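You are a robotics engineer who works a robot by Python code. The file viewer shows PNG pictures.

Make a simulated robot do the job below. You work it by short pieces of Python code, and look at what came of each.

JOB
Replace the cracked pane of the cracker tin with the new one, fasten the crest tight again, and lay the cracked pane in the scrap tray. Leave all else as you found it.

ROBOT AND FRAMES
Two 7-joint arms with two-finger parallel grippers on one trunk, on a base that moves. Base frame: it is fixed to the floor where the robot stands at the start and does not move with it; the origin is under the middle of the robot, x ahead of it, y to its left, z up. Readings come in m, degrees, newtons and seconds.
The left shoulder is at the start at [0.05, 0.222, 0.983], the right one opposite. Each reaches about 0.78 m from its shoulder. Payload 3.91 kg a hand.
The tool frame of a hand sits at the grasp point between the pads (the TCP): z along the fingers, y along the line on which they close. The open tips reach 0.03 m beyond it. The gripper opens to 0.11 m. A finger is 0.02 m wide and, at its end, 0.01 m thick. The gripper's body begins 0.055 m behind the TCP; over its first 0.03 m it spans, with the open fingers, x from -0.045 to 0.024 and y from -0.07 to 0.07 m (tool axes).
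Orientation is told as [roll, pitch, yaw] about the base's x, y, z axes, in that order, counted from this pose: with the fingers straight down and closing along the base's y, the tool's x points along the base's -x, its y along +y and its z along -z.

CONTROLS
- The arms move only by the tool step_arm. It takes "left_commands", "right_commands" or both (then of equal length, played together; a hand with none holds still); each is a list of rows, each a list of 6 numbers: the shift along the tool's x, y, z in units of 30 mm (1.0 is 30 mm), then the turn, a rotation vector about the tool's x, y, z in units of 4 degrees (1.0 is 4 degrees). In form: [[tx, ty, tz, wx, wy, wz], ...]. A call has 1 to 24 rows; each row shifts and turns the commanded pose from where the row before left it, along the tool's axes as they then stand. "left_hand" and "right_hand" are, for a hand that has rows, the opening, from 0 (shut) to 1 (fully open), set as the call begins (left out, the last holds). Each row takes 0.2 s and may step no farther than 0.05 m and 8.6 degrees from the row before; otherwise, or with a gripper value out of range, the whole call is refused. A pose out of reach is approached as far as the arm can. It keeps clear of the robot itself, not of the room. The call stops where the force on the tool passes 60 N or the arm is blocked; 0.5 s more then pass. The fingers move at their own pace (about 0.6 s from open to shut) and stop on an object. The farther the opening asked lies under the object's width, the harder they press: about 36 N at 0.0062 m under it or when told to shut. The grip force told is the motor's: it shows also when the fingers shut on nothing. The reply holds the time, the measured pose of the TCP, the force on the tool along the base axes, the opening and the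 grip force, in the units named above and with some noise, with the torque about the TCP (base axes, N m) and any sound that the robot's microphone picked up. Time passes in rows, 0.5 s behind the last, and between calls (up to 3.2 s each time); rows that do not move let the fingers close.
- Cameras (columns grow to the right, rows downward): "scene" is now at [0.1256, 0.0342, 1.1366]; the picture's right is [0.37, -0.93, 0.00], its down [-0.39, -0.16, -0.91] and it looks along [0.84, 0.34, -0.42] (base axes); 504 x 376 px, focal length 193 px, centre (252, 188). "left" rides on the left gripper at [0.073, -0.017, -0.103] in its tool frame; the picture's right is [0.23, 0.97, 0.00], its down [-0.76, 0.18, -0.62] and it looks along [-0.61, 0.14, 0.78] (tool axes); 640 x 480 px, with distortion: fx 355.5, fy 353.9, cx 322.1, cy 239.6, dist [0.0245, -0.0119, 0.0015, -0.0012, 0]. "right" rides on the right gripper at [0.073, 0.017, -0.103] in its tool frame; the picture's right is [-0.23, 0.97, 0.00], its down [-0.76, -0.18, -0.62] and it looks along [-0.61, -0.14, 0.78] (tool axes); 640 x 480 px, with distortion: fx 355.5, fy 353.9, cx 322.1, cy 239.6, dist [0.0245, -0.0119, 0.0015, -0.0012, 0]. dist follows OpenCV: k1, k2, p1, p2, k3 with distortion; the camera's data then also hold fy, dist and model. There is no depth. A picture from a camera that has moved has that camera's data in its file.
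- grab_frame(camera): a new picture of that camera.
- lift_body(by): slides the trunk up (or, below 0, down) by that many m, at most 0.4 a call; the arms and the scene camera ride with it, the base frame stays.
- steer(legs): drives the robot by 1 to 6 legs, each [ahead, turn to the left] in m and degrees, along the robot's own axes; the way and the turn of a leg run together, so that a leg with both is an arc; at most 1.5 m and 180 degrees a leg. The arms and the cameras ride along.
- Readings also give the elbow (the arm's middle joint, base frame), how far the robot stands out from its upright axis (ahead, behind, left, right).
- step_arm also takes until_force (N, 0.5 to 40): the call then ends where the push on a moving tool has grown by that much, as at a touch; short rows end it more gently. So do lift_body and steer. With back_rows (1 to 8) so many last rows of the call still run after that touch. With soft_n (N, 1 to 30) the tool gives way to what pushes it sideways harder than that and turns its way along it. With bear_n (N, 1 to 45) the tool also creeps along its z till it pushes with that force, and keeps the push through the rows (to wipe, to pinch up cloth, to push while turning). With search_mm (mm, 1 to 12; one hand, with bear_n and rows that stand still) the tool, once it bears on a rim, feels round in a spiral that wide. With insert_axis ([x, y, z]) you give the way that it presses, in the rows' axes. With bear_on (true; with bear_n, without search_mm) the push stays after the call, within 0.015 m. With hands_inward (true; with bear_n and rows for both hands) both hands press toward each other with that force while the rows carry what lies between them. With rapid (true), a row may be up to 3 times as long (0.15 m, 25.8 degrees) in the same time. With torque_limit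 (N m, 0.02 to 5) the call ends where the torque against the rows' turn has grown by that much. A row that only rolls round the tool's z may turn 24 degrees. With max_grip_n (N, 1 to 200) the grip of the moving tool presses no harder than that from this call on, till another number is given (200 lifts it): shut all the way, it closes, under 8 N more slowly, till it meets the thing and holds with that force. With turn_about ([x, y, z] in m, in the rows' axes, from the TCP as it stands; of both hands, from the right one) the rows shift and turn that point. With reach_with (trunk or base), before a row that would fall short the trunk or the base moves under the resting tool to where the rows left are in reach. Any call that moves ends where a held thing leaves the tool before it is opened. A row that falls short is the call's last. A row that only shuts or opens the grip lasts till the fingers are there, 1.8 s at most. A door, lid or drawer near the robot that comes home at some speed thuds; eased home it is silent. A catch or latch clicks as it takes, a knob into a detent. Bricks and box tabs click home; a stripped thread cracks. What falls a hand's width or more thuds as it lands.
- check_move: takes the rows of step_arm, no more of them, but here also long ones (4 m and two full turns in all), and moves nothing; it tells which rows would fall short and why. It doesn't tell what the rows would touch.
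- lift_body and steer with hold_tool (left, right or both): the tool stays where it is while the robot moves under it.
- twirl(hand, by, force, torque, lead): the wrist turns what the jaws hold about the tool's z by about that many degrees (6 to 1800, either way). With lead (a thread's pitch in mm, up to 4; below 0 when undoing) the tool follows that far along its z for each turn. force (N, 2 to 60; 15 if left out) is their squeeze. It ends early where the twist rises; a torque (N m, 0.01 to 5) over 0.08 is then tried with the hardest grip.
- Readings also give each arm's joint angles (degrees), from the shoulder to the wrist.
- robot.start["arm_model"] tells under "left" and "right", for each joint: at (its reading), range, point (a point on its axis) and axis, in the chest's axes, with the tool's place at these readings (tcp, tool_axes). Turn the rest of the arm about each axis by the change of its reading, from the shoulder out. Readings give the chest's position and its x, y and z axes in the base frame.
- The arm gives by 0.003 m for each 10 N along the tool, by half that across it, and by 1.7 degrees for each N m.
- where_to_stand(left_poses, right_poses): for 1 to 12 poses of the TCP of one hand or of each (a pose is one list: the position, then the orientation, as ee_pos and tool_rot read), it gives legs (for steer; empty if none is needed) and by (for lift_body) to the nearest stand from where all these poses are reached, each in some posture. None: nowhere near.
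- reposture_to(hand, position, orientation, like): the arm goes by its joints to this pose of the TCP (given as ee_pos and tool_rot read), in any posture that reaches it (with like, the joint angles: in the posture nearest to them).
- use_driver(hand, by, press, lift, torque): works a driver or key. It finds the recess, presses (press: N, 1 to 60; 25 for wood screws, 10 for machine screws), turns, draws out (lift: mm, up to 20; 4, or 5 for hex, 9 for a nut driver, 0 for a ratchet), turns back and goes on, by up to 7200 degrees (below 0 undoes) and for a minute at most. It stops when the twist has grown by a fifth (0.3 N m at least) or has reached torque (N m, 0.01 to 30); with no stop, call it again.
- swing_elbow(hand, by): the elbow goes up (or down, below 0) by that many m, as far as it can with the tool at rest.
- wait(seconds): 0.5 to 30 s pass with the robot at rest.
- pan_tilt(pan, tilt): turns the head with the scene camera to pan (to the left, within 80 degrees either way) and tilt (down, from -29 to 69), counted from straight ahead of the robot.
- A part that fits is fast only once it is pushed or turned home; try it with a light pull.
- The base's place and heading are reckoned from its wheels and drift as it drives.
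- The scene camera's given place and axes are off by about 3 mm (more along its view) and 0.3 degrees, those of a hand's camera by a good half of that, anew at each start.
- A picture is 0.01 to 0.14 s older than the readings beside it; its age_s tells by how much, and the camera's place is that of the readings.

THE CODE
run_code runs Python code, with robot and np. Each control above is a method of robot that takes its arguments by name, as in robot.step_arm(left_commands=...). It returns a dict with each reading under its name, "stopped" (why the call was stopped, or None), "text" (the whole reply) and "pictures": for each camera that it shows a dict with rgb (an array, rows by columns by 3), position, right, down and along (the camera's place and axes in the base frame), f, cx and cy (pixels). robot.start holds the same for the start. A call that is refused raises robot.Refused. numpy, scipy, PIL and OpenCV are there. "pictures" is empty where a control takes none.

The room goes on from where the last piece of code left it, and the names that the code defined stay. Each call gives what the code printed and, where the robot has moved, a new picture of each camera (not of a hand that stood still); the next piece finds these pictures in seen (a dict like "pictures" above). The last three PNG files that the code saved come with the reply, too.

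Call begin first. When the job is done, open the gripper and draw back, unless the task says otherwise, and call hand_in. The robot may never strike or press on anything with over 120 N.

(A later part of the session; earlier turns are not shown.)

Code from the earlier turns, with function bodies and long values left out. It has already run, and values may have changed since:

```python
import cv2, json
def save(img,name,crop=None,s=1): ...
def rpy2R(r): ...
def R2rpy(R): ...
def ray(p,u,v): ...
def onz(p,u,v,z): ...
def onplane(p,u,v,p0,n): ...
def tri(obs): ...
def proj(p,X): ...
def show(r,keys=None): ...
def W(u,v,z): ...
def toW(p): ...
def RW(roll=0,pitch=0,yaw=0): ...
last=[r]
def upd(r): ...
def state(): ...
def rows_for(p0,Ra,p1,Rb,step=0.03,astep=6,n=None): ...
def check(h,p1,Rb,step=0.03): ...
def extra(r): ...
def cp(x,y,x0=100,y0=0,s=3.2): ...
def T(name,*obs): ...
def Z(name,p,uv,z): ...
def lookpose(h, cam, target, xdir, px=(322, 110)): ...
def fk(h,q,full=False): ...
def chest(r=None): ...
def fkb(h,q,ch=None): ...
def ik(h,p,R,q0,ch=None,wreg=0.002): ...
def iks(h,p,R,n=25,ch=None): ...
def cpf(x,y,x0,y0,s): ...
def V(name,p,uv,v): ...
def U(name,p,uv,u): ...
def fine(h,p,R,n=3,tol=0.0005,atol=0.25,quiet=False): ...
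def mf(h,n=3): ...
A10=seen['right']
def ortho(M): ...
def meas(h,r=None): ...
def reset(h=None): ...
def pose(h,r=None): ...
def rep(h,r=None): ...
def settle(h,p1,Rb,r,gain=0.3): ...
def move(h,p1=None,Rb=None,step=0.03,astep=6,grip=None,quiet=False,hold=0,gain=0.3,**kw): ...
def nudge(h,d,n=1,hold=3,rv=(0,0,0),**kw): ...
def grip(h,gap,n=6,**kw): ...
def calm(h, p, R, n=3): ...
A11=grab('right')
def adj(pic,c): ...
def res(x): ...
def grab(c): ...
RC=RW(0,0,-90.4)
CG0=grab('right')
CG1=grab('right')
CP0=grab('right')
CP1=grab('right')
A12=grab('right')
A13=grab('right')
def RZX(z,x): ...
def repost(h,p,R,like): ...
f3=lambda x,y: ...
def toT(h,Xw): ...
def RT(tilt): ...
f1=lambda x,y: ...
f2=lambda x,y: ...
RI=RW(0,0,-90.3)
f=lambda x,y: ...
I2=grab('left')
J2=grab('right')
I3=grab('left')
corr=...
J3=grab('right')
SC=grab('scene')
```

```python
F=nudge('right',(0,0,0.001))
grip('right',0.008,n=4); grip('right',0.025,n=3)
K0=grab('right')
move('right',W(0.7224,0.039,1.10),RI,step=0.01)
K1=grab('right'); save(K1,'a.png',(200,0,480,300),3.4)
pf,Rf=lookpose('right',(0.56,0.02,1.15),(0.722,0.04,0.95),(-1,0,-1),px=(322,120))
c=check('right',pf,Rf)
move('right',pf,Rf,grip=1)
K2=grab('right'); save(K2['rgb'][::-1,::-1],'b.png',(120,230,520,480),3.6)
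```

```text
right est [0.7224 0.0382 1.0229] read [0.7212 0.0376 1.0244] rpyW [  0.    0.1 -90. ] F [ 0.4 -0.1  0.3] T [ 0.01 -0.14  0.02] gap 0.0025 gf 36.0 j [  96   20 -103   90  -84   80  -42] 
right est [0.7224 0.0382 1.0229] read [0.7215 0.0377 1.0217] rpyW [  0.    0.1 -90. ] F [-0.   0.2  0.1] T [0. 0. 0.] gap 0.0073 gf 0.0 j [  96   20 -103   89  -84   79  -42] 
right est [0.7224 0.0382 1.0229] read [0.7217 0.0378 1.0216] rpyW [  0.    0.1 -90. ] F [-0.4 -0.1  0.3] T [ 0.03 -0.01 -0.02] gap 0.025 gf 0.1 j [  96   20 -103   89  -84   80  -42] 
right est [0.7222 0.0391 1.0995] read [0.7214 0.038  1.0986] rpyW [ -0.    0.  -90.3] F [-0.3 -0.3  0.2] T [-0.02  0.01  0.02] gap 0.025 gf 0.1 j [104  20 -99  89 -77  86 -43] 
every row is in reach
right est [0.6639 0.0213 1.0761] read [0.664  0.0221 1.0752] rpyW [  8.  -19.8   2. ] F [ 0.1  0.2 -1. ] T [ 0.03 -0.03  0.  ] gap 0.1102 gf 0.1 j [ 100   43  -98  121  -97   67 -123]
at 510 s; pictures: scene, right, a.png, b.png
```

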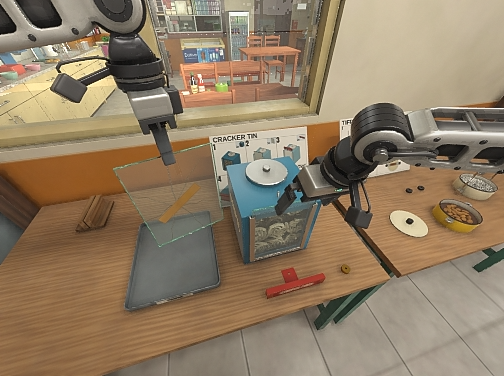

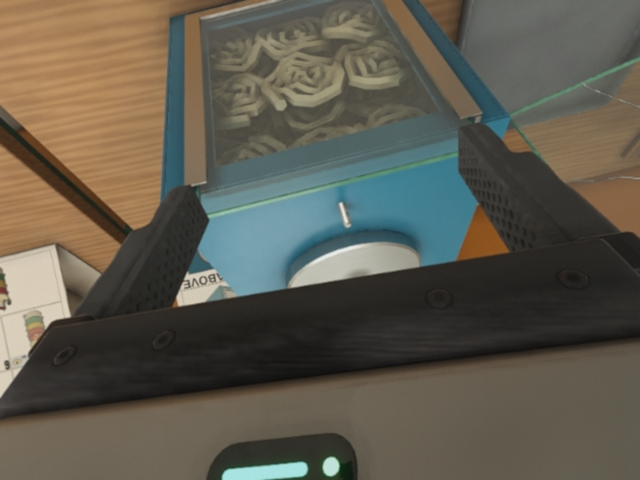

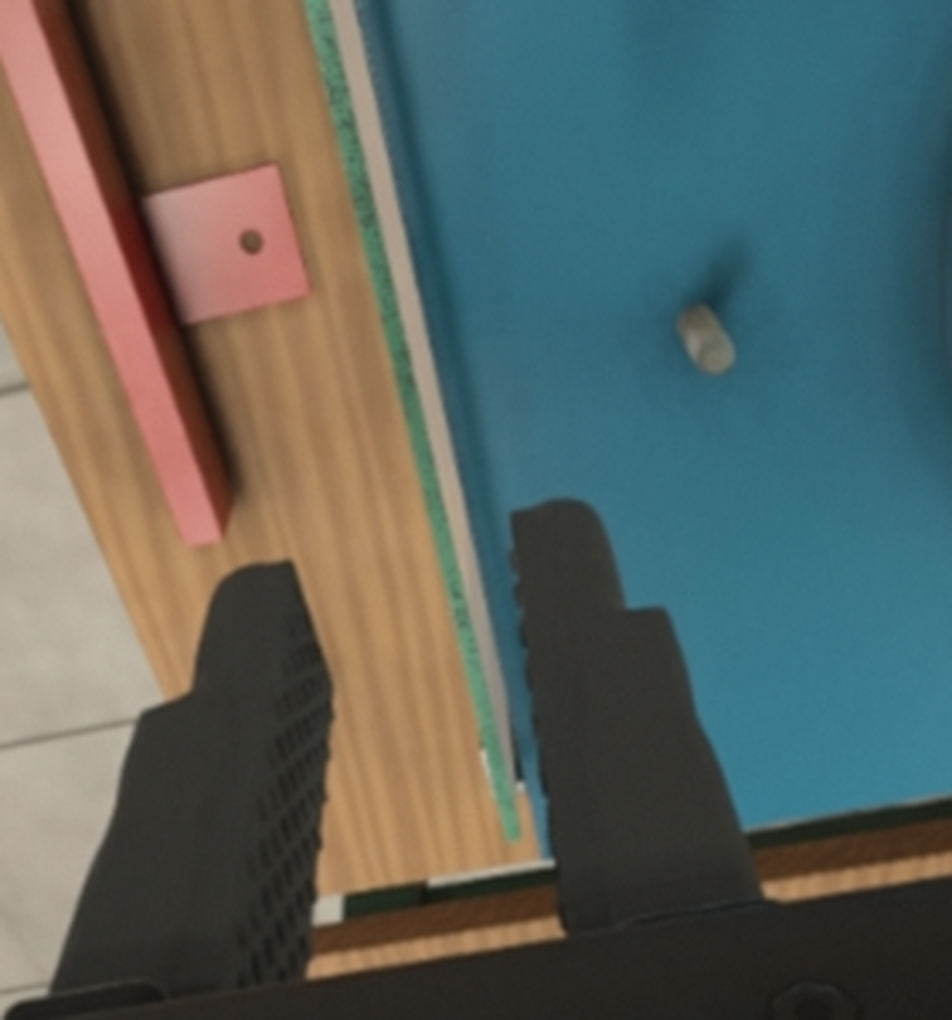

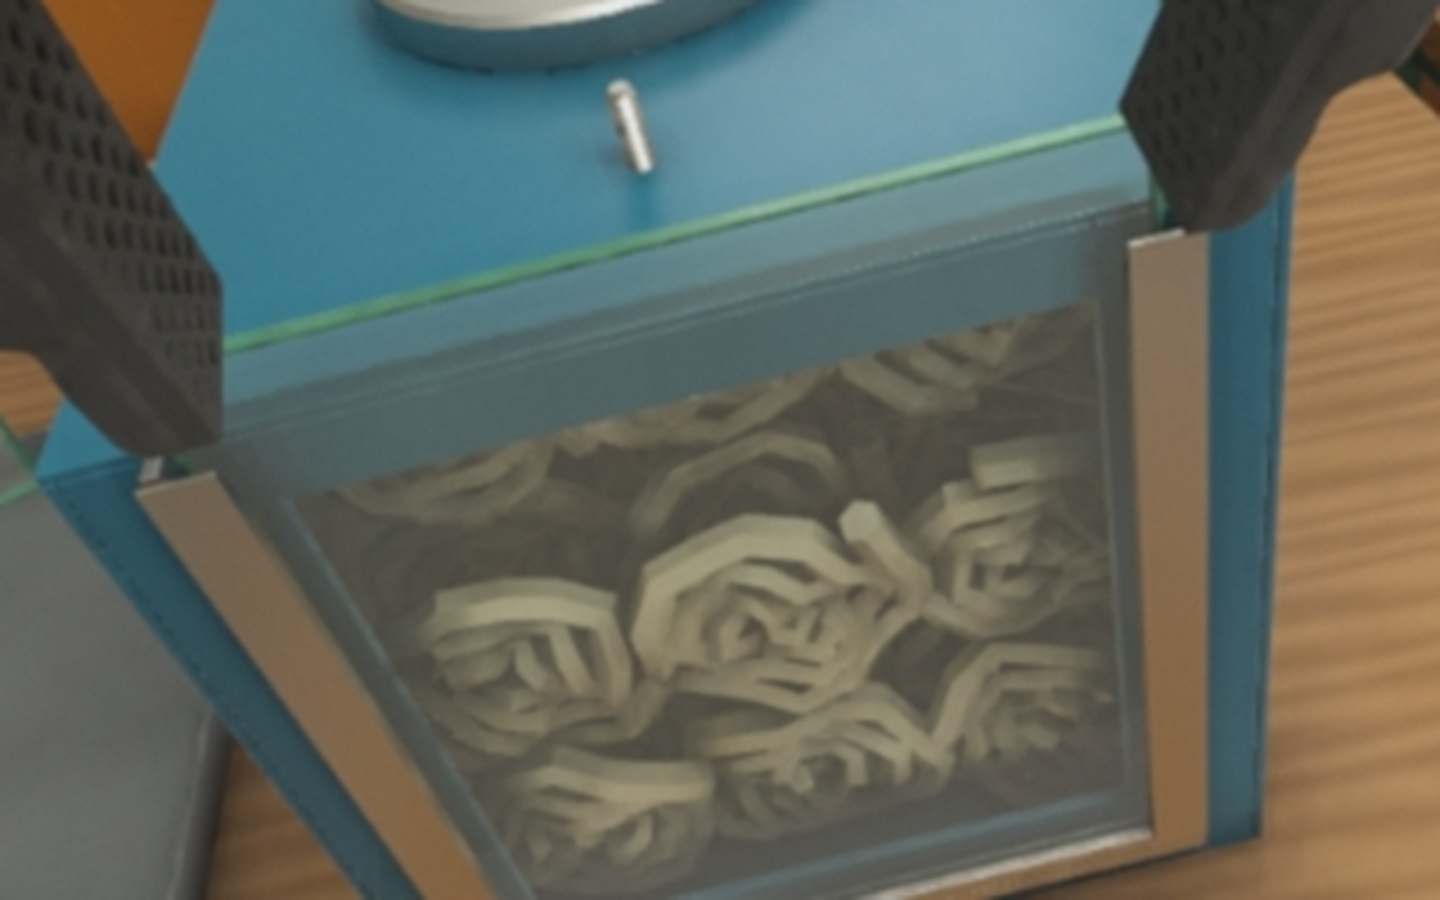

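```python
f=lambda x,y:cpf(x,y,120,230,3.6)
for xy in [(230,345),(680,228),(1118,123)]: U('new top',K2,f(*xy),0.7222)
U('lip',K2,f(215,473),0.718);U('lip',K2,f(1129,243),0.7175)
for xy in [(530,343),(800,262)]: U('old top',A13,f(*xy),0.7222)
U('old lip',A13,f(115,604),0.718);U('old lip',A13,f(1068,319),0.7175)
Z('stud now',K1,cp(715,357,200,0,3.4),1.0105);Z('stud before',A12,cp(712,345,200,0,3.4),1.0105)
Z('hole now',K1,cp(251,242,200,0,3.4),0.7445);Z('hole before',A12,cp(250,237,200,0,3.4),0.7445)
move('right',W(0.612,0.02,1.08),RC,grip=0.035/0.11)
c=check('right',W(0.612,0.02,0.783),RC)
move('right',W(0.6119,0.0195,0.85),RC,step=0.02)
CQ1=grab('right'); save(np.hstack([CP1['rgb'][0:260,220:480],CQ1['rgb'][0:260,220:480]]),'a.png',None,2.8)
print(toW(CP1['position']),toW(CQ1['position']))
```

```text
new top [0.7222 0.1078 1.0126]
new top [0.7222 0.0313 1.0133]
new top [ 0.7222 -0.0431  1.0123]
lip [0.718  0.1194 0.9891]
lip [ 0.7175 -0.0423  0.9895]
old top [0.7222 0.0465 1.0132]
old top [0.7222 0.0009 1.0139]
old lip [0.718  0.119  0.9901]
old lip [ 0.7175 -0.043   0.9902]
stud now [0.7704 0.0395 1.0105]
stud before [0.7701 0.0406 1.0105]
hole now [0.657  0.0199 0.7445]
hole before [0.657  0.0199 0.7445]
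right est [0.6118 0.0196 1.08  ] read [0.6119 0.0188 1.0804] rpyW [ -0.   -0.  -90.4] F [-0.7  0.8 -1. ] T [0.01 0.01 0.04] gap 0.035 gf 0.2 j [103  37 -98 118 -81  85 -30] 
every row is in reach
right est [0.6115 0.0197 0.8501] read [0.6102 0.0198 0.8507] rpyW [ -0.1  -0.  -90.4] F [-0.1 -0.5  0.8] T [-0.03 -0.01 -0.02] gap 0.035 gf 0.1 j [  78   30 -115  105 -110   64  -28] 
[0.6292 0.092  0.9552] [0.6289 0.0913 0.9554]
at 517 s; pictures: scene, right, a.png
```

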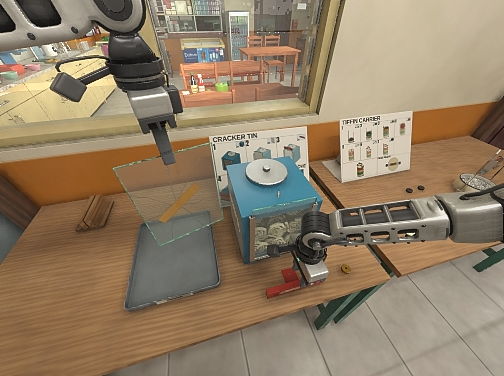

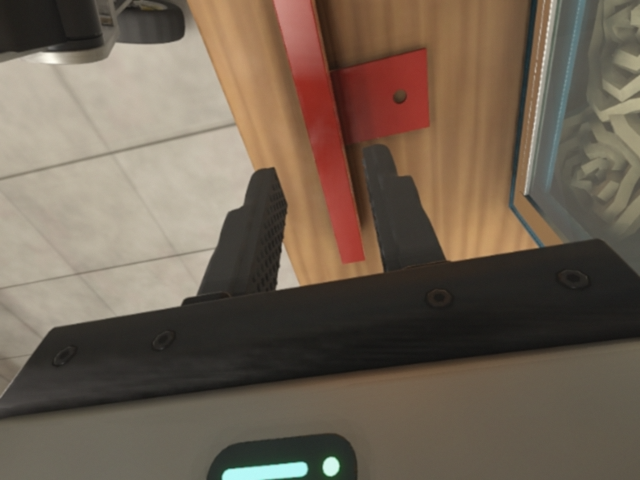

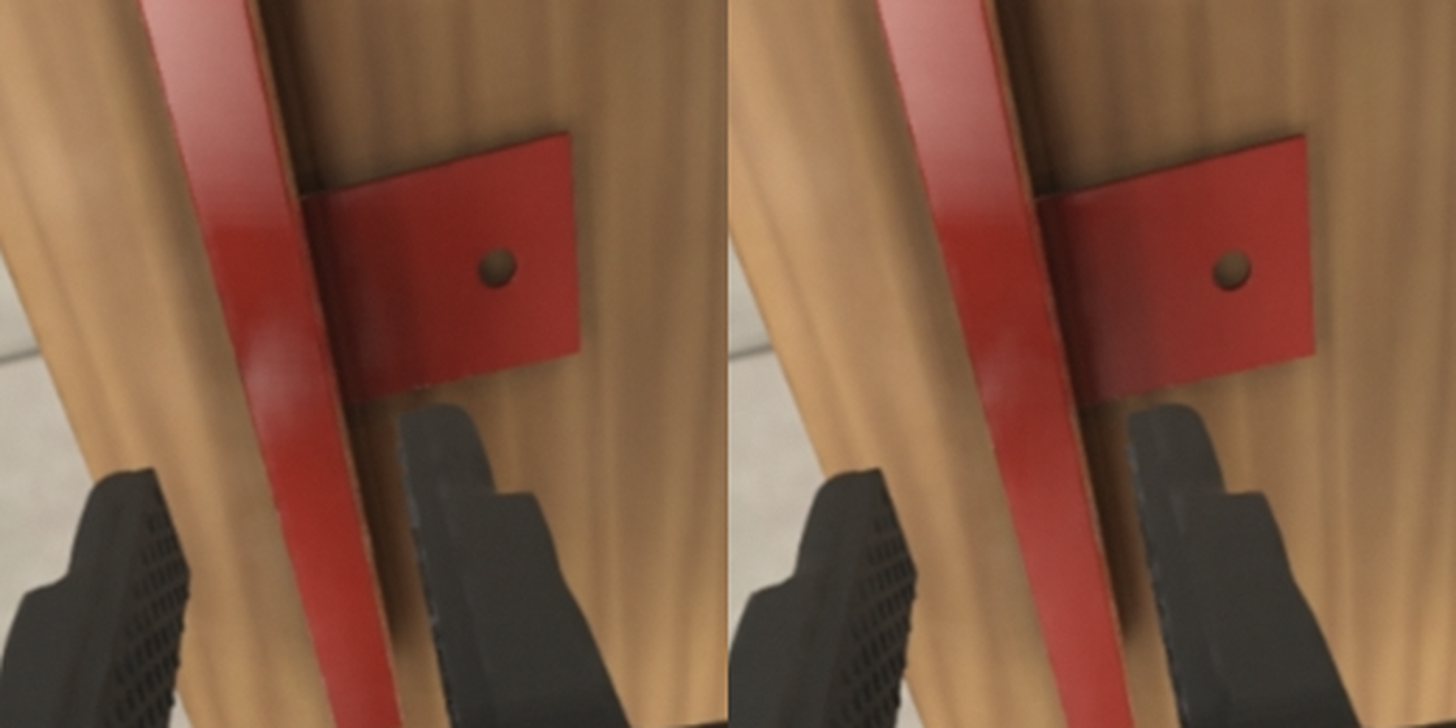

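```python
def locate(ref,img,c,half=14,search=14):
    g=lambda a:cv2.resize(cv2.GaussianBlur(a['rgb'].astype(np.float32),(0,0),0.8),None,fx=4,fy=4,interpolation=cv2.INTER_CUBIC)
    A,B=g(ref),g(img); x,y=int(c[0]*4),int(c[1]*4); h=half*4; s=search*4
    t=A[y-h:y+h,x-h:x+h]; w=B[y-h-s:y+h+s,x-h-s:x+h+s]
    m=cv2.matchTemplate(w,t,cv2.TM_CCOEFF_NORMED); _,v,_,l=cv2.minMaxLoc(m)
    return np.array([(l[0]-s)/4,(l[1]-s)/4]),round(v,2)
move('right',W(0.6129,0.0196,0.81),RC,step=0.01,gain=0.1)
move('right',W(0.6129,0.0196,0.784),RC,step=0.005,until_force=4,gain=0.1)
CQ0=grab('right')
for c_ in [(424,143),(462,83),(461,180)]: print(locate(CG1,CQ0,c_),locate(CP0,CQ0,c_))
save(np.hstack([CG1['rgb'][0:280,220:480],CQ0['rgb'][0:280,220:480]]),'a.png',None,2.8)
```

```text
right est [0.6129 0.0196 0.8099] read [0.6128 0.0196 0.8096] rpyW [ -0.   -0.  -90.4] F [ 0.1 -1.1  0. ] T [0. 0. 0.] gap 0.035 gf 0.0 j [  73   27 -117   98 -113   59  -29] 
right est [0.6128 0.0196 0.784 ] read [0.6118 0.0197 0.7837] rpyW [ -0.   -0.  -90.4] F [-0.3 -0.1  0.3] T [ 0.02 -0.01  0.03] gap 0.035 gf 0.1 j [  70   26 -118   94 -114   57  -30] 
(array([-1.25, -0.5 ]), 0.83) (array([-1.25, -0.75]), 0.98)
(array([-3.5 ,  4.25]), 0.7) (array([-1.  , -1.25]), 0.99)
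(array([-2. , -0.5]), 0.68) (array([-1.25, -0.5 ]), 1.0)
at 520 s; pictures: scene, right, a.png
```

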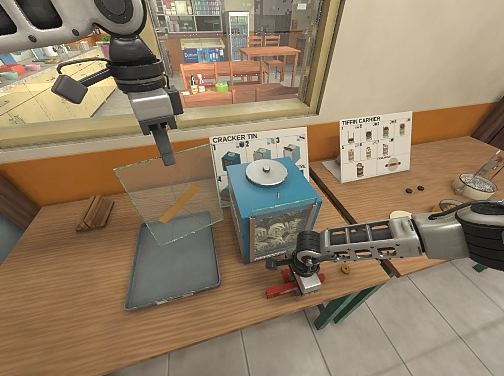

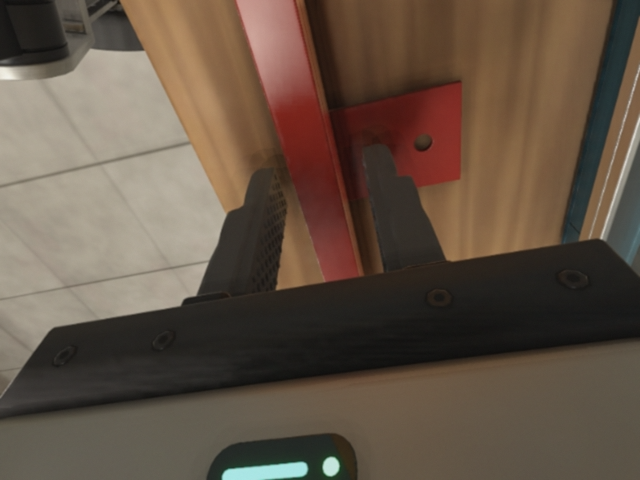

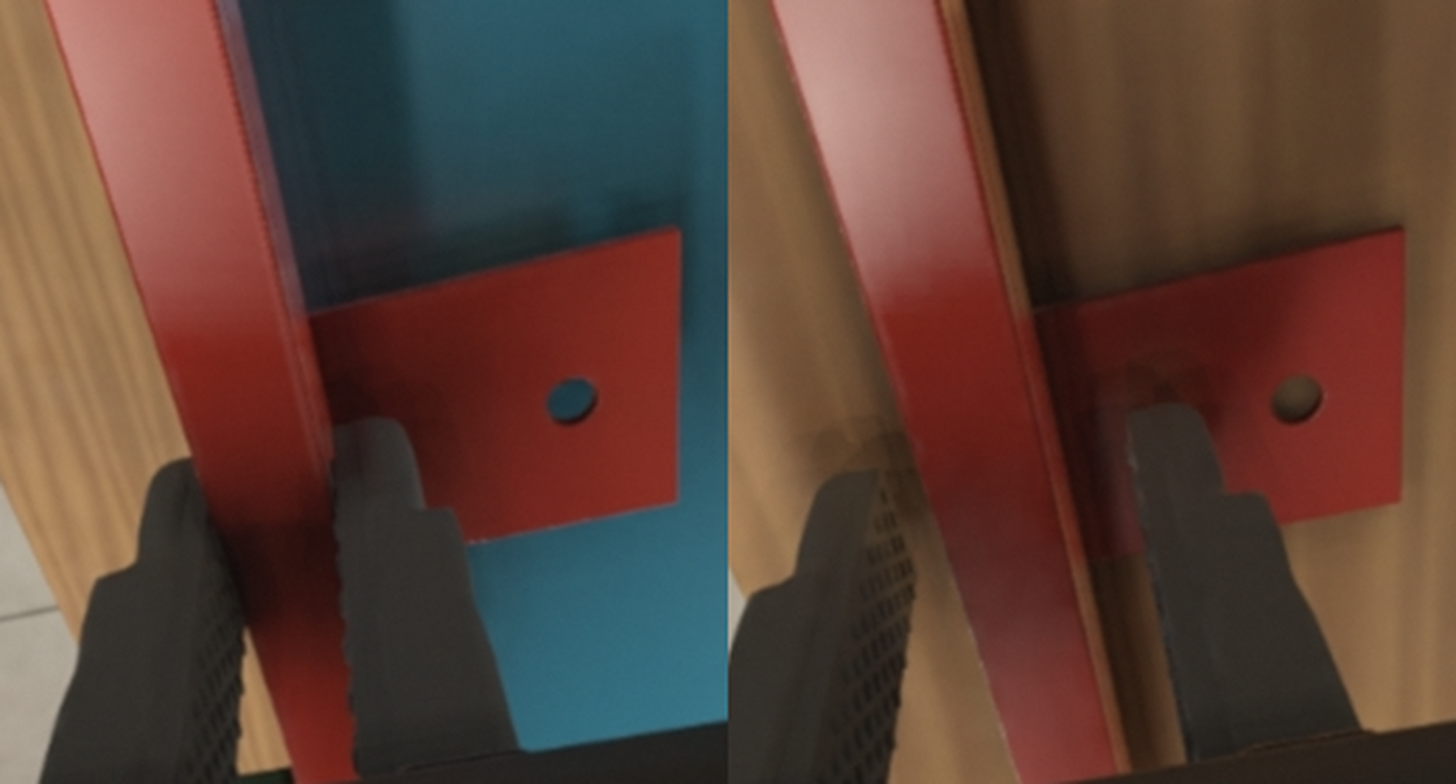

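```python
nudge('right',(-0.0004,0.0002,0),hold=1)
grip('right',0.022,n=3)
grip('right',0,n=8,max_grip_n=30)
nudge('right',(0,0,0.01),n=3)
move('right',W(0.612,0.02,1.08),RC,step=0.02)
move('right',W(0.7248,0.0386,1.08),RC,step=0.012)
calm('right',W(0.7248,0.0386,1.08),RC,2)
CR2=grab('right')
move('right',W(0.7248,0.0386,1.062),RC,step=0.004,until_force=2.5,gain=0.1)
CR1=grab('right')
print('hole',locate(CG1,CR1,(424,143)))
for c_ in [(512,140),(545,195),(590,198),(530,30)]: print(c_,locate(CG1,CR1,c_,half=14,search=10))
save(np.hstack([CG1['rgb'][0:280,280:640],CR1['rgb'][0:280,280:640]]),'a.png',None,2)
I4=grab('left'); save(I4,'b.png',(160,160,280,290),8)
```

```text
right est [0.6124 0.0198 0.784 ] read [0.6118 0.0195 0.7841] rpyW [ -0.   -0.  -90.4] F [ 0.   0.  -0.3] T [-0.02  0.01  0.  ] gap 0.035 gf 0.1 j [  70   26 -118   94 -114   57  -29] 
right est [0.6124 0.0198 0.784 ] read [0.6119 0.0196 0.7839] rpyW [ -0.   -0.  -90.4] F [0.1 0.2 0.1] T [-0.01  0.   -0.01] gap 0.0221 gf 0.1 j [  70   26 -118   94 -114   57  -29] 
right est [0.6124 0.0198 0.784 ] read [0.6121 0.0196 0.7838] rpyW [ -0.   -0.  -90.4] F [-0.3 -0.1  0.1] T [-0.06  0.01 -0.04] gap 0.0157 gf 30.7 j [  70   26 -118   94 -114   57  -29] 
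right est [0.6124 0.0198 0.794 ] read [0.6127 0.0201 0.7947] rpyW [ -0.   -0.  -90.4] F [ 0.  -0.5 -0.8] T [-0.04 -0.03 -0.02] gap 0.0157 gf 30.0 j [  71   26 -118   96 -114   58  -29] 
right est [0.6117 0.0198 1.0799] read [0.611  0.0184 1.079 ] rpyW [ -0.1  -0.  -90.4] F [-0.5 -1.4 -0.7] T [-0.01  0.    0.02] gap 0.0157 gf 30.0 j [104  37 -99 118 -80  84 -30] 
right est [0.7249 0.0389 1.0803] read [0.7248 0.0389 1.0808] rpyW [  0.    0.1 -90.4] F [ 0.3 -0.4 -0.6] T [-0.04 -0.   -0.03] gap 0.0157 gf 29.7 j [100  20 -98  89 -80  86 -43] 
right est [0.7249 0.0388 1.0799] read [0.7248 0.0392 1.0792] rpyW [ -0.   -0.  -90.4] F [ 0.5  0.1 -1.7] T [0.   0.01 0.04] gap 0.0157 gf 30.0 j [100  20 -98  88 -80  86 -43] 
right est [0.7247 0.0388 1.062 ] read [0.7242 0.0405 1.0623] rpyW [  0.   -0.  -90.4] F [-0.6  0.2 -1.2] T [-0.03 -0.03  0.  ] gap 0.0157 gf 29.7 j [ 98  20 -99  89 -82  84 -42] 
hole (array([0.5, 1. ]), 0.99)
(512, 140) (array([-1.75,  2.25]), 1.0)
(545, 195) (array([-1.75,  2.25]), 1.0)
(590, 198) (array([0.5, 2. ]), 1.0)
(530, 30) (array([-1.75,  3.75]), 1.0)
at 535 s; pictures: scene, right, a.png, b.png
```

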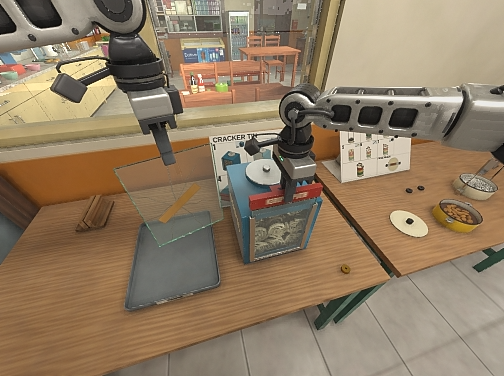

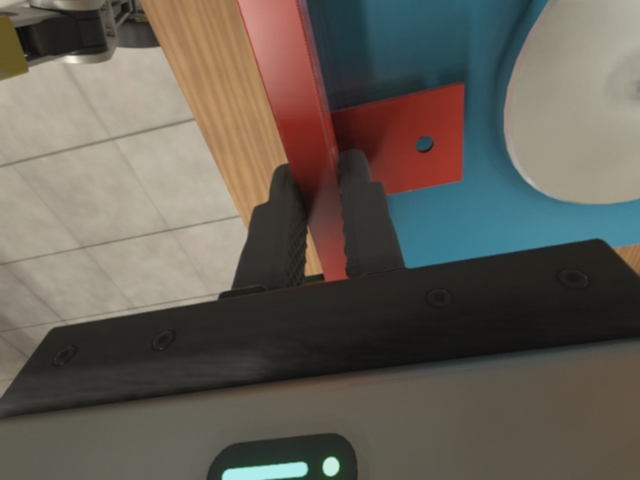

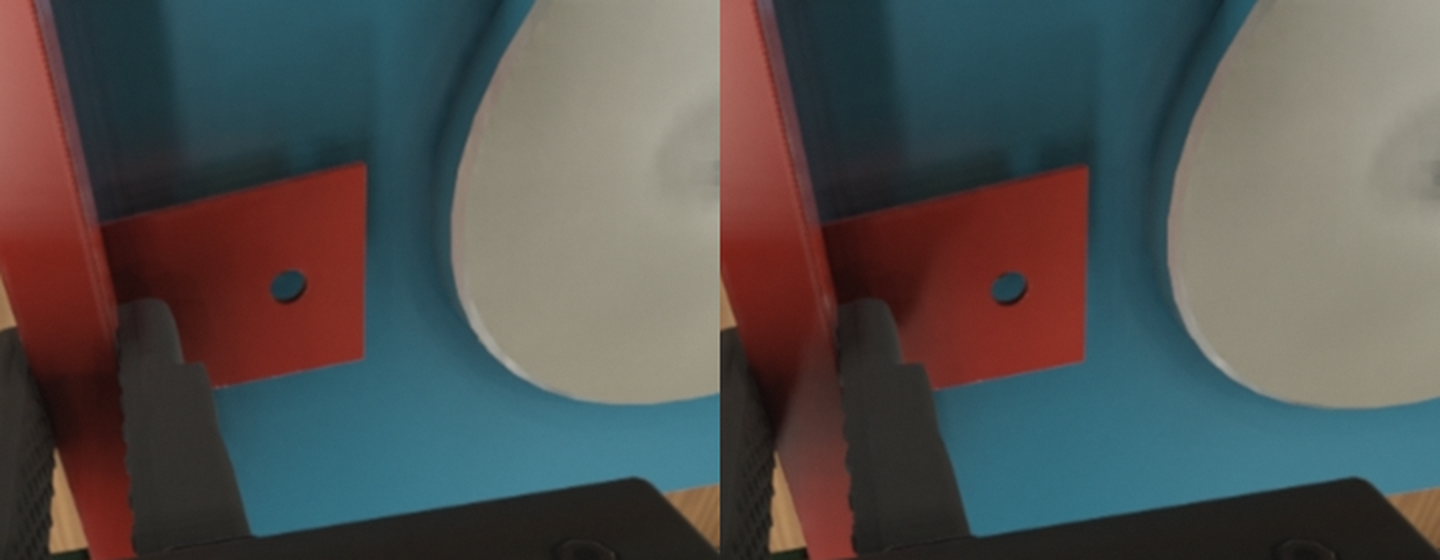

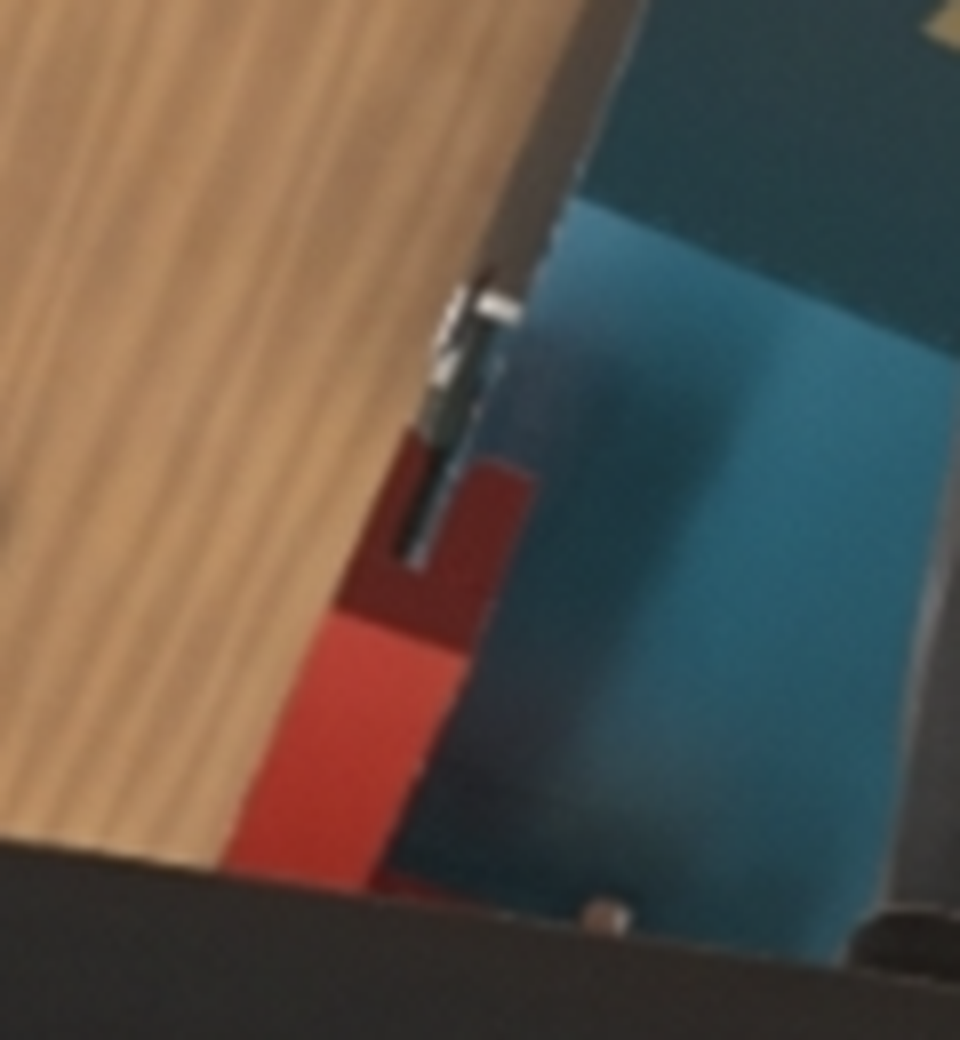

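```python
d=toW(onz(CR1,545-1.75,195+2.25,1.009)-onz(CR1,545,195,1.009))-toW(onz(CR1,424.5,144,1.022)-onz(CR1,424,143,1.022)); print(d)
F=nudge('right',(d[0],d[1],0))
F=nudge('right',(0,0,-0.0085),n=6,until_force=2.5)
CR3=grab('right'); save(CR3,'a.png',(380,100,470,190),9)
I5=grab('left'); save(I5,'b.png',(160,160,280,290),7)
```

```text
[-0.0009 -0.0007  0.    ]
right est [0.7239 0.038  1.062 ] read [0.7248 0.0398 1.061 ] rpyW [  0.   -0.  -90.4] F [-0.2  0.2 -1. ] T [ 0.03  0.   -0.02] gap 0.0157 gf 30.2 j [ 98  20 -99  89 -82  84 -42] 
right est [0.7239 0.038  1.0535] read [0.7252 0.0385 1.0532] rpyW [  0.   -0.  -90.4] F [-0.2 -0.  -1.3] T [-0.03 -0.03 -0.04] gap 0.0157 gf 30.0 j [  98   20 -100   89  -83   83  -42]
at 538 s; pictures: scene, right, a.png, b.png
```

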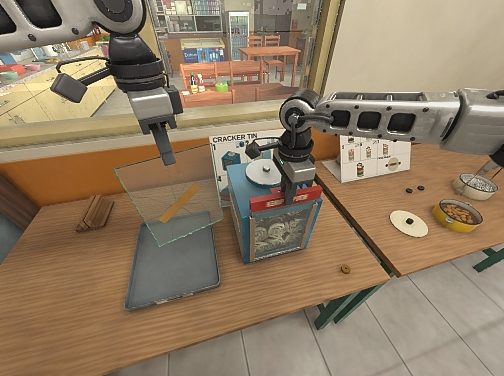

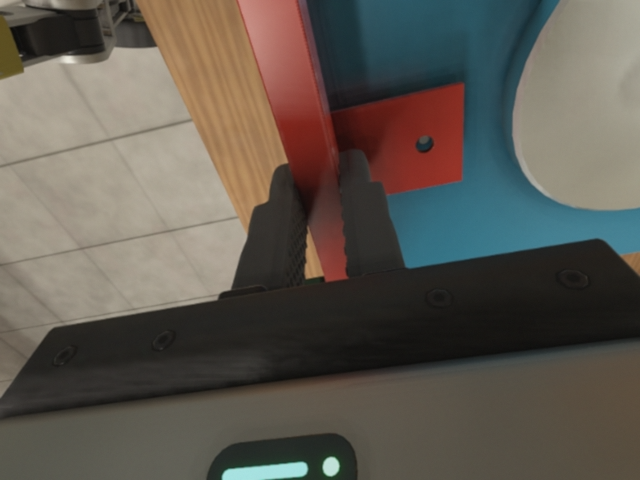

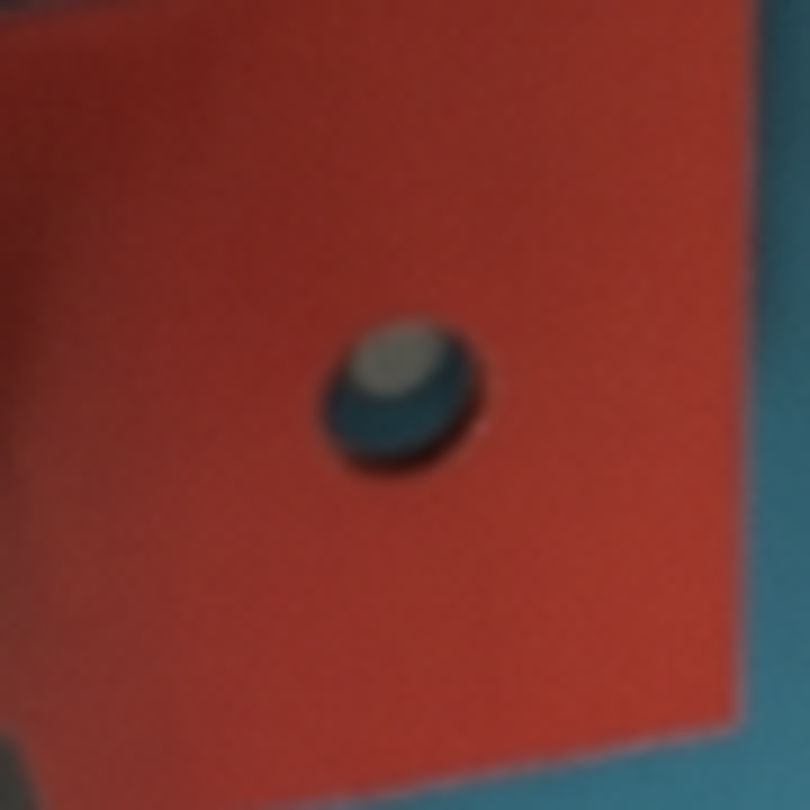

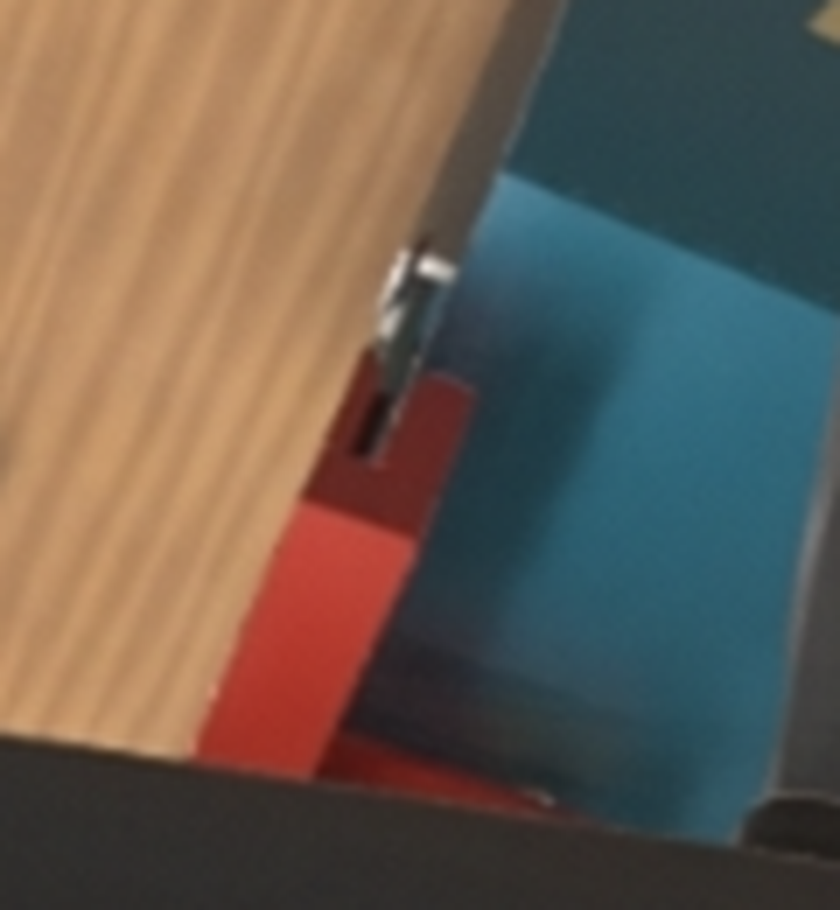

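```python
f=lambda x,y:cp(x,y,380,100,9)
hole=Z('hole',CR3,f(402,396),0.9945+(1.0535-1.034)); st=Z('stud',CR3,f(390,345),1.0105)
d=np.clip((st-hole)[:2]*0.7,-0.001,0.001); print(d)
F=nudge('right',(d[0],d[1],0))
for dz in (0.002,0.002,0.003):
    F=nudge('right',(0,0,-dz),n=2)
    if F[2]>1.5: break
CR4=grab('right'); save(CR4,'a.png',(380,100,470,190),9)
```

```text
hole [0.7689 0.0376 1.014 ]
stud [0.7692 0.0387 1.0105]
[0.0002 0.0007]
right est [0.7241 0.0387 1.0535] read [0.7236 0.039  1.0536] rpyW [  0.   -0.  -90.4] F [-0.1 -0.2 -1. ] T [ 0.01 -0.   -0.01] gap 0.0157 gf 30.5 j [  98   20 -100   89  -83   83  -42] 
right est [0.7241 0.0387 1.0515] read [0.7241 0.0396 1.0526] rpyW [  0.   -0.  -90.4] F [ 0.2 -0.1 -1.4] T [-0.02 -0.03 -0.03] gap 0.0157 gf 30.1 j [  98   20 -100   89  -83   83  -42] 
right est [0.7241 0.0387 1.0495] read [0.7233 0.0385 1.0491] rpyW [  0.   -0.  -90.4] F [ 0.4 -0.  -1.3] T [ 0.   -0.03  0.02] gap 0.0157 gf 29.8 j [  97   20 -100   89  -83   83  -42] 
right est [0.7241 0.0387 1.0465] read [0.7237 0.0393 1.0464] rpyW [  0.   -0.  -90.4] F [ 0.1  0.1 -1.1] T [-0.02  0.01 -0.01] gap 0.0157 gf 30.3 j [  98   20 -101   89  -83   82  -42]
at 542 s; pictures: scene, right, a.png
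```

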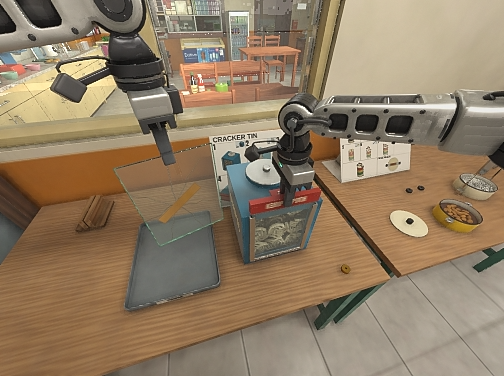

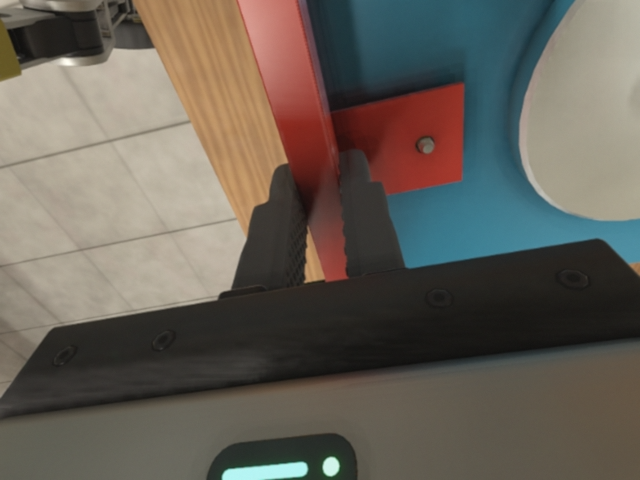

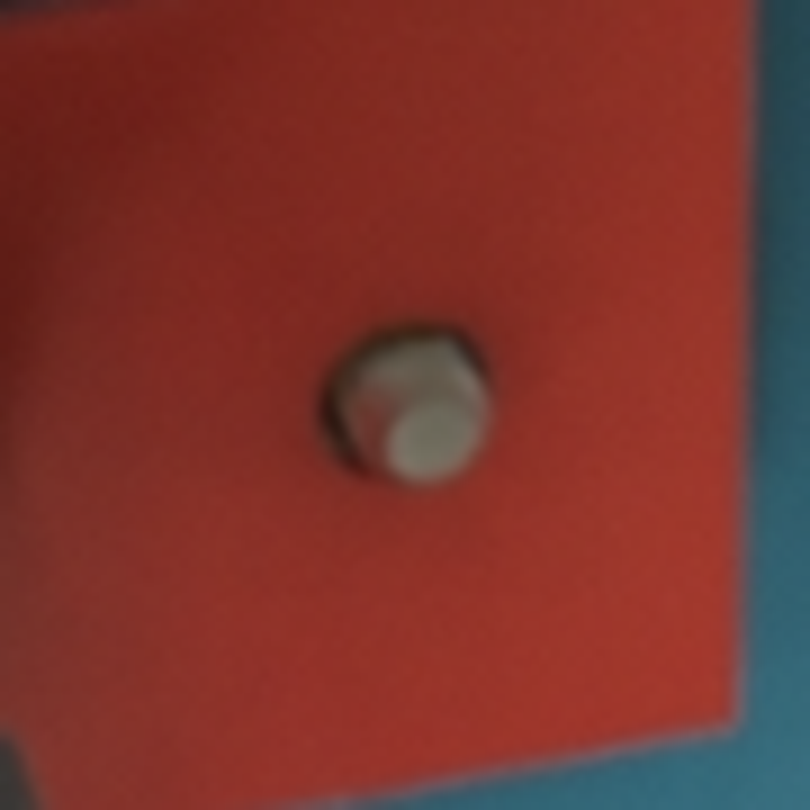

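```python
for i in range(12):
    F=nudge('right',(0,0,-0.003 if i<3 else -0.001),n=2)
    if F[2]>2.5: break
CR5=grab('right')
print('stud vs seated ref',locate(CG0,CR5,(432,155),half=12,search=8))
F=nudge('right',(0,0,0.0007))
grip('right',0.035,n=5)
move('right',W(0.7241,0.0387,1.075),RC,step=0.008)
CR6=grab('right'); save(np.hstack([A11['rgb'][0:300,220:460],CR6['rgb'][0:300,220:460]]),'a.png',None,3)
I6=grab('left'); save(I6,'b.png',(160,160,280,290),7)
```

```text
right est [0.7241 0.0387 1.0435] read [0.724  0.038  1.0437] rpyW [  0.   -0.  -90.4] F [ 0.1 -0.1 -0.9] T [ 0.01 -0.04 -0.02] gap 0.0157 gf 30.6 j [  98   20 -101   89  -83   82  -42] 
right est [0.7241 0.0387 1.0405] read [0.7254 0.0385 1.0396] rpyW [  0.   -0.  -90.4] F [-0.4 -0.2 -1.1] T [ 0.02 -0.02  0.03] gap 0.0157 gf 29.9 j [  97   20 -101   89  -83   81  -42] 
right est [0.7241 0.0387 1.0375] read [0.7241 0.0399 1.0367] rpyW [  0.   -0.  -90.4] F [-0.1 -0.2 -1.1] T [-0.03 -0.03  0.02] gap 0.0157 gf 29.9 j [  97   20 -102   89  -83   81  -42] 
right est [0.7241 0.0387 1.0365] read [0.7243 0.04   1.0362] rpyW [  0.   -0.  -90.4] F [ 0.2 -0.2 -0.9] T [-0.01  0.02  0.  ] gap 0.0157 gf 30.6 j [  97   20 -102   89  -84   81  -42] 
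right est [0.7241 0.0387 1.0355] read [0.7236 0.0397 1.0338] rpyW [  0.   -0.  -90.4] F [ 0.3 -0.2 -1.2] T [-0.02 -0.02 -0.02] gap 0.0157 gf 30.3 j [  97   20 -102   89  -84   81  -42] 
right est [0.7241 0.0387 1.0345] read [0.7238 0.0379 1.0337] rpyW [  0.   -0.  -90.4] F [ 0.4 -0.4 -0.9] T [0.01 0.02 0.  ] gap 0.0157 gf 30.5 j [  97   20 -102   89  -84   81  -42] 
right est [0.7241 0.0387 1.0335] read [0.7239 0.0384 1.0346] rpyW [  0.   -0.  -90.4] F [ 0.1  0.  -0.9] T [ 0.04 -0.02  0.  ] gap 0.0157 gf 29.9 j [  97   20 -102   89  -84   81  -42] 
right est [0.7241 0.0387 1.0325] read [0.7237 0.0387 1.0345] rpyW [  0.   -0.  -90.4] F [-0.1 -0.5  2.3] T [0.06 0.02 0.02] gap 0.0157 gf 29.9 j [  96   20 -102   89  -84   81  -42] 
right est [0.7241 0.0387 1.0315] read [0.7237 0.0387 1.0345] rpyW [  0.   -0.  -90.4] F [-0.5 -0.6  4.2] T [ 0.02 -0.    0.  ] gap 0.0157 gf 30.4 j [  96   20 -102   89  -84   81  -42] 
stud vs seated ref (array([2.25, 0.75]), 0.95)
right est [0.7241 0.0387 1.0322] read [0.7237 0.0388 1.0345] rpyW [  0.   -0.  -90.4] F [-0.2  0.   2.7] T [0.05 0.01 0.  ] gap 0.0157 gf 30.4 j [  96   20 -102   89  -84   81  -42] 
right est [0.7241 0.0387 1.0322] read [0.724  0.0386 1.0311] rpyW [  0.   -0.  -90.4] F [ 0.1 -0.2  0.3] T [ 0.02 -0.01  0.03] gap 0.0345 gf 0.1 j [  96   20 -102   89  -84   81  -42] 
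right est [0.7242 0.0388 1.0751] read [0.7239 0.0387 1.0756] rpyW [  0.   -0.  -90.4] F [ 0.1 -0.4 -0.1] T [ 0.03 -0.01 -0.02] gap 0.0345 gf 0.0 j [100  20 -99  89 -80  85 -42]
at 556 s; pictures: scene, right, a.png, b.png
```

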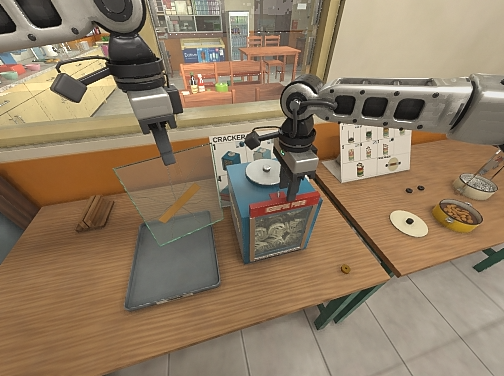

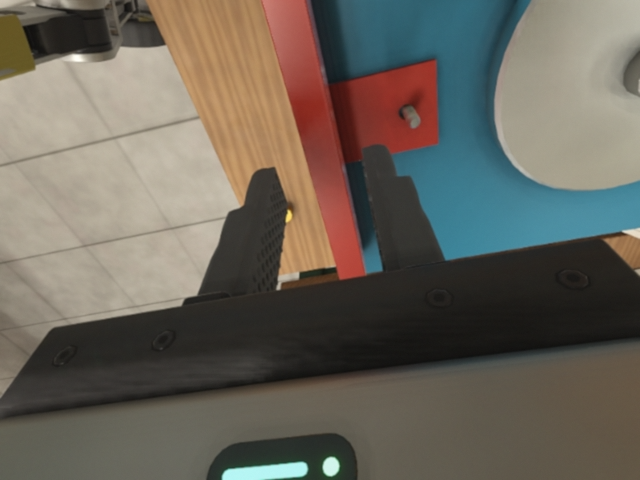

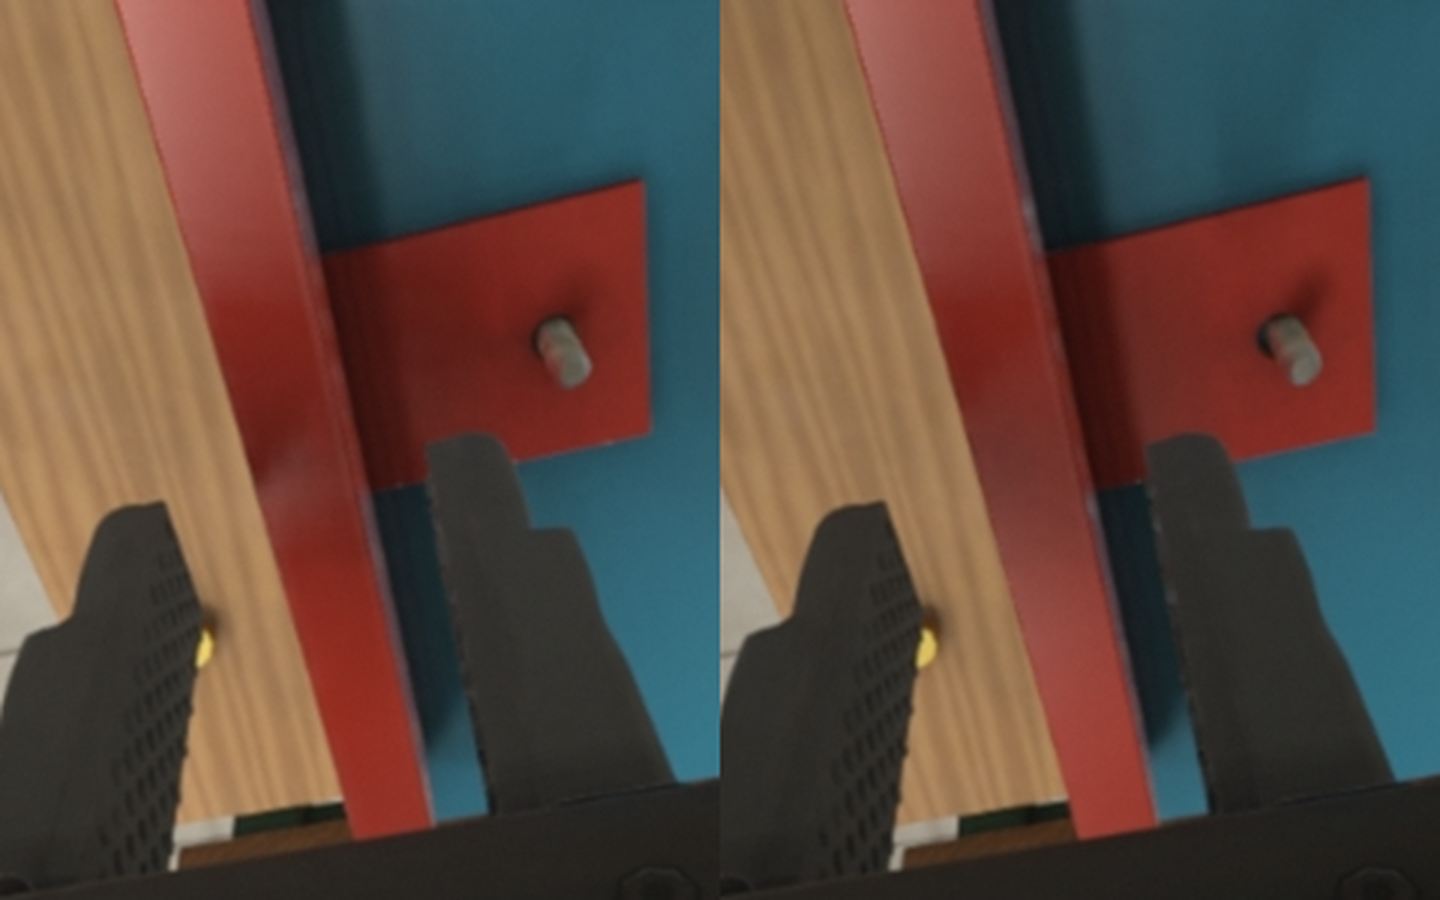

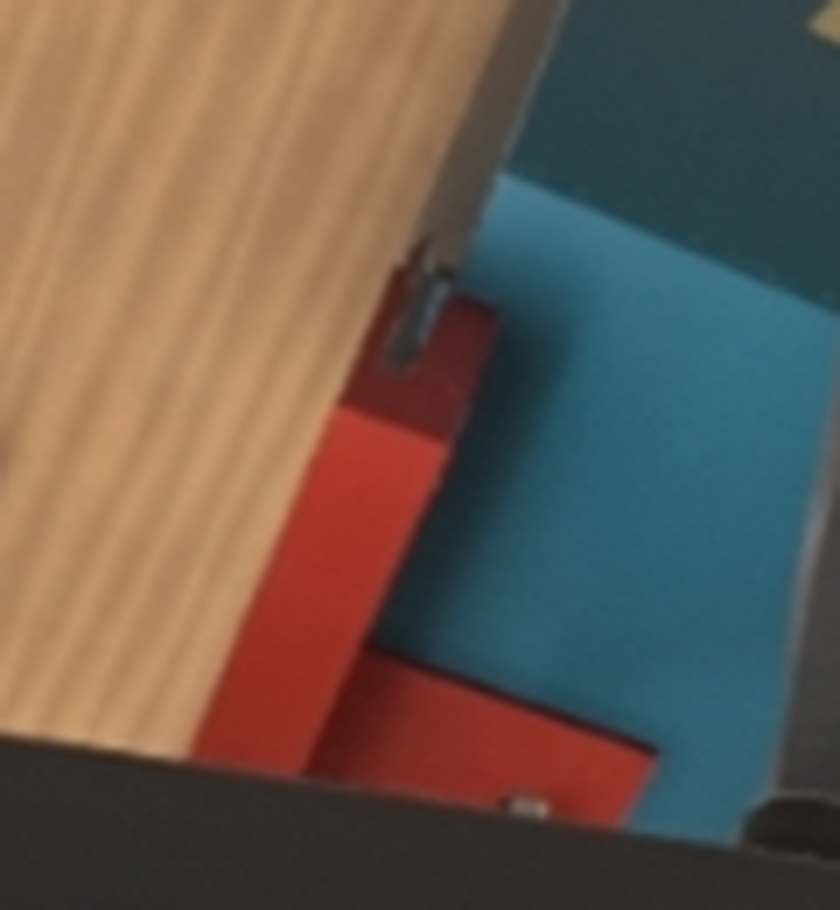

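```python
Z('stud now',CR6,cp(583,369,220,0,3),1.0105);Z('stud old',A11,cp(573,372,220,0,3),1.0105)
move('right',W(0.72,0.03,1.10),RC,step=0.02)
move('right',W(0.62,-0.16,1.08),RW(0,0,0),step=0.02,grip=0.045/0.11)
c=check('right',W(0.62,-0.16,0.776),RW(0,0,0))
move('right',W(0.6201,-0.161,0.8595),RW(0,0,0),step=0.02)
NQ1=grab('right'); print(locate(A10,NQ1,(322,112),half=26))
save(np.hstack([A10['rgb'][40:240,220:440],NQ1['rgb'][40:240,220:440]]),'a.png',None,3)
```

```text
stud now [0.7702 0.0381 1.0105]
stud old [0.7692 0.0424 1.0105]
right est [0.7199 0.0302 1.1001] read [0.72   0.0295 1.1002] rpyW [  0.1  -0.  -90.4] F [-0.5 -1.   0.5] T [ 0.01 -0.01  0.02] gap 0.0345 gf 0.1 j [103  22 -97  90 -78  88 -43] 
right est [ 0.62   -0.1599  1.0795] read [ 0.6191 -0.1599  1.0775] rpyW [-0.1 -0.  -0. ] F [-0.3  0.4 -0.1] T [-0.05  0.04  0.  ] gap 0.0445 gf 0.0 j [  98   59  -96  106  -86   90 -154] 
every row is in reach
right est [ 0.6197 -0.1603  0.8593] read [ 0.6184 -0.1586  0.8585] rpyW [ 0.1  0.  -0. ] F [-0.3 -0.1 -0.4] T [ 0.07  0.03 -0.02] gap 0.0445 gf 0.0 j [  76   51 -108   94 -101   62 -154] 
(array([-3.25,  1.5 ]), 0.99)
at 563 s; pictures: scene, right, a.png
```

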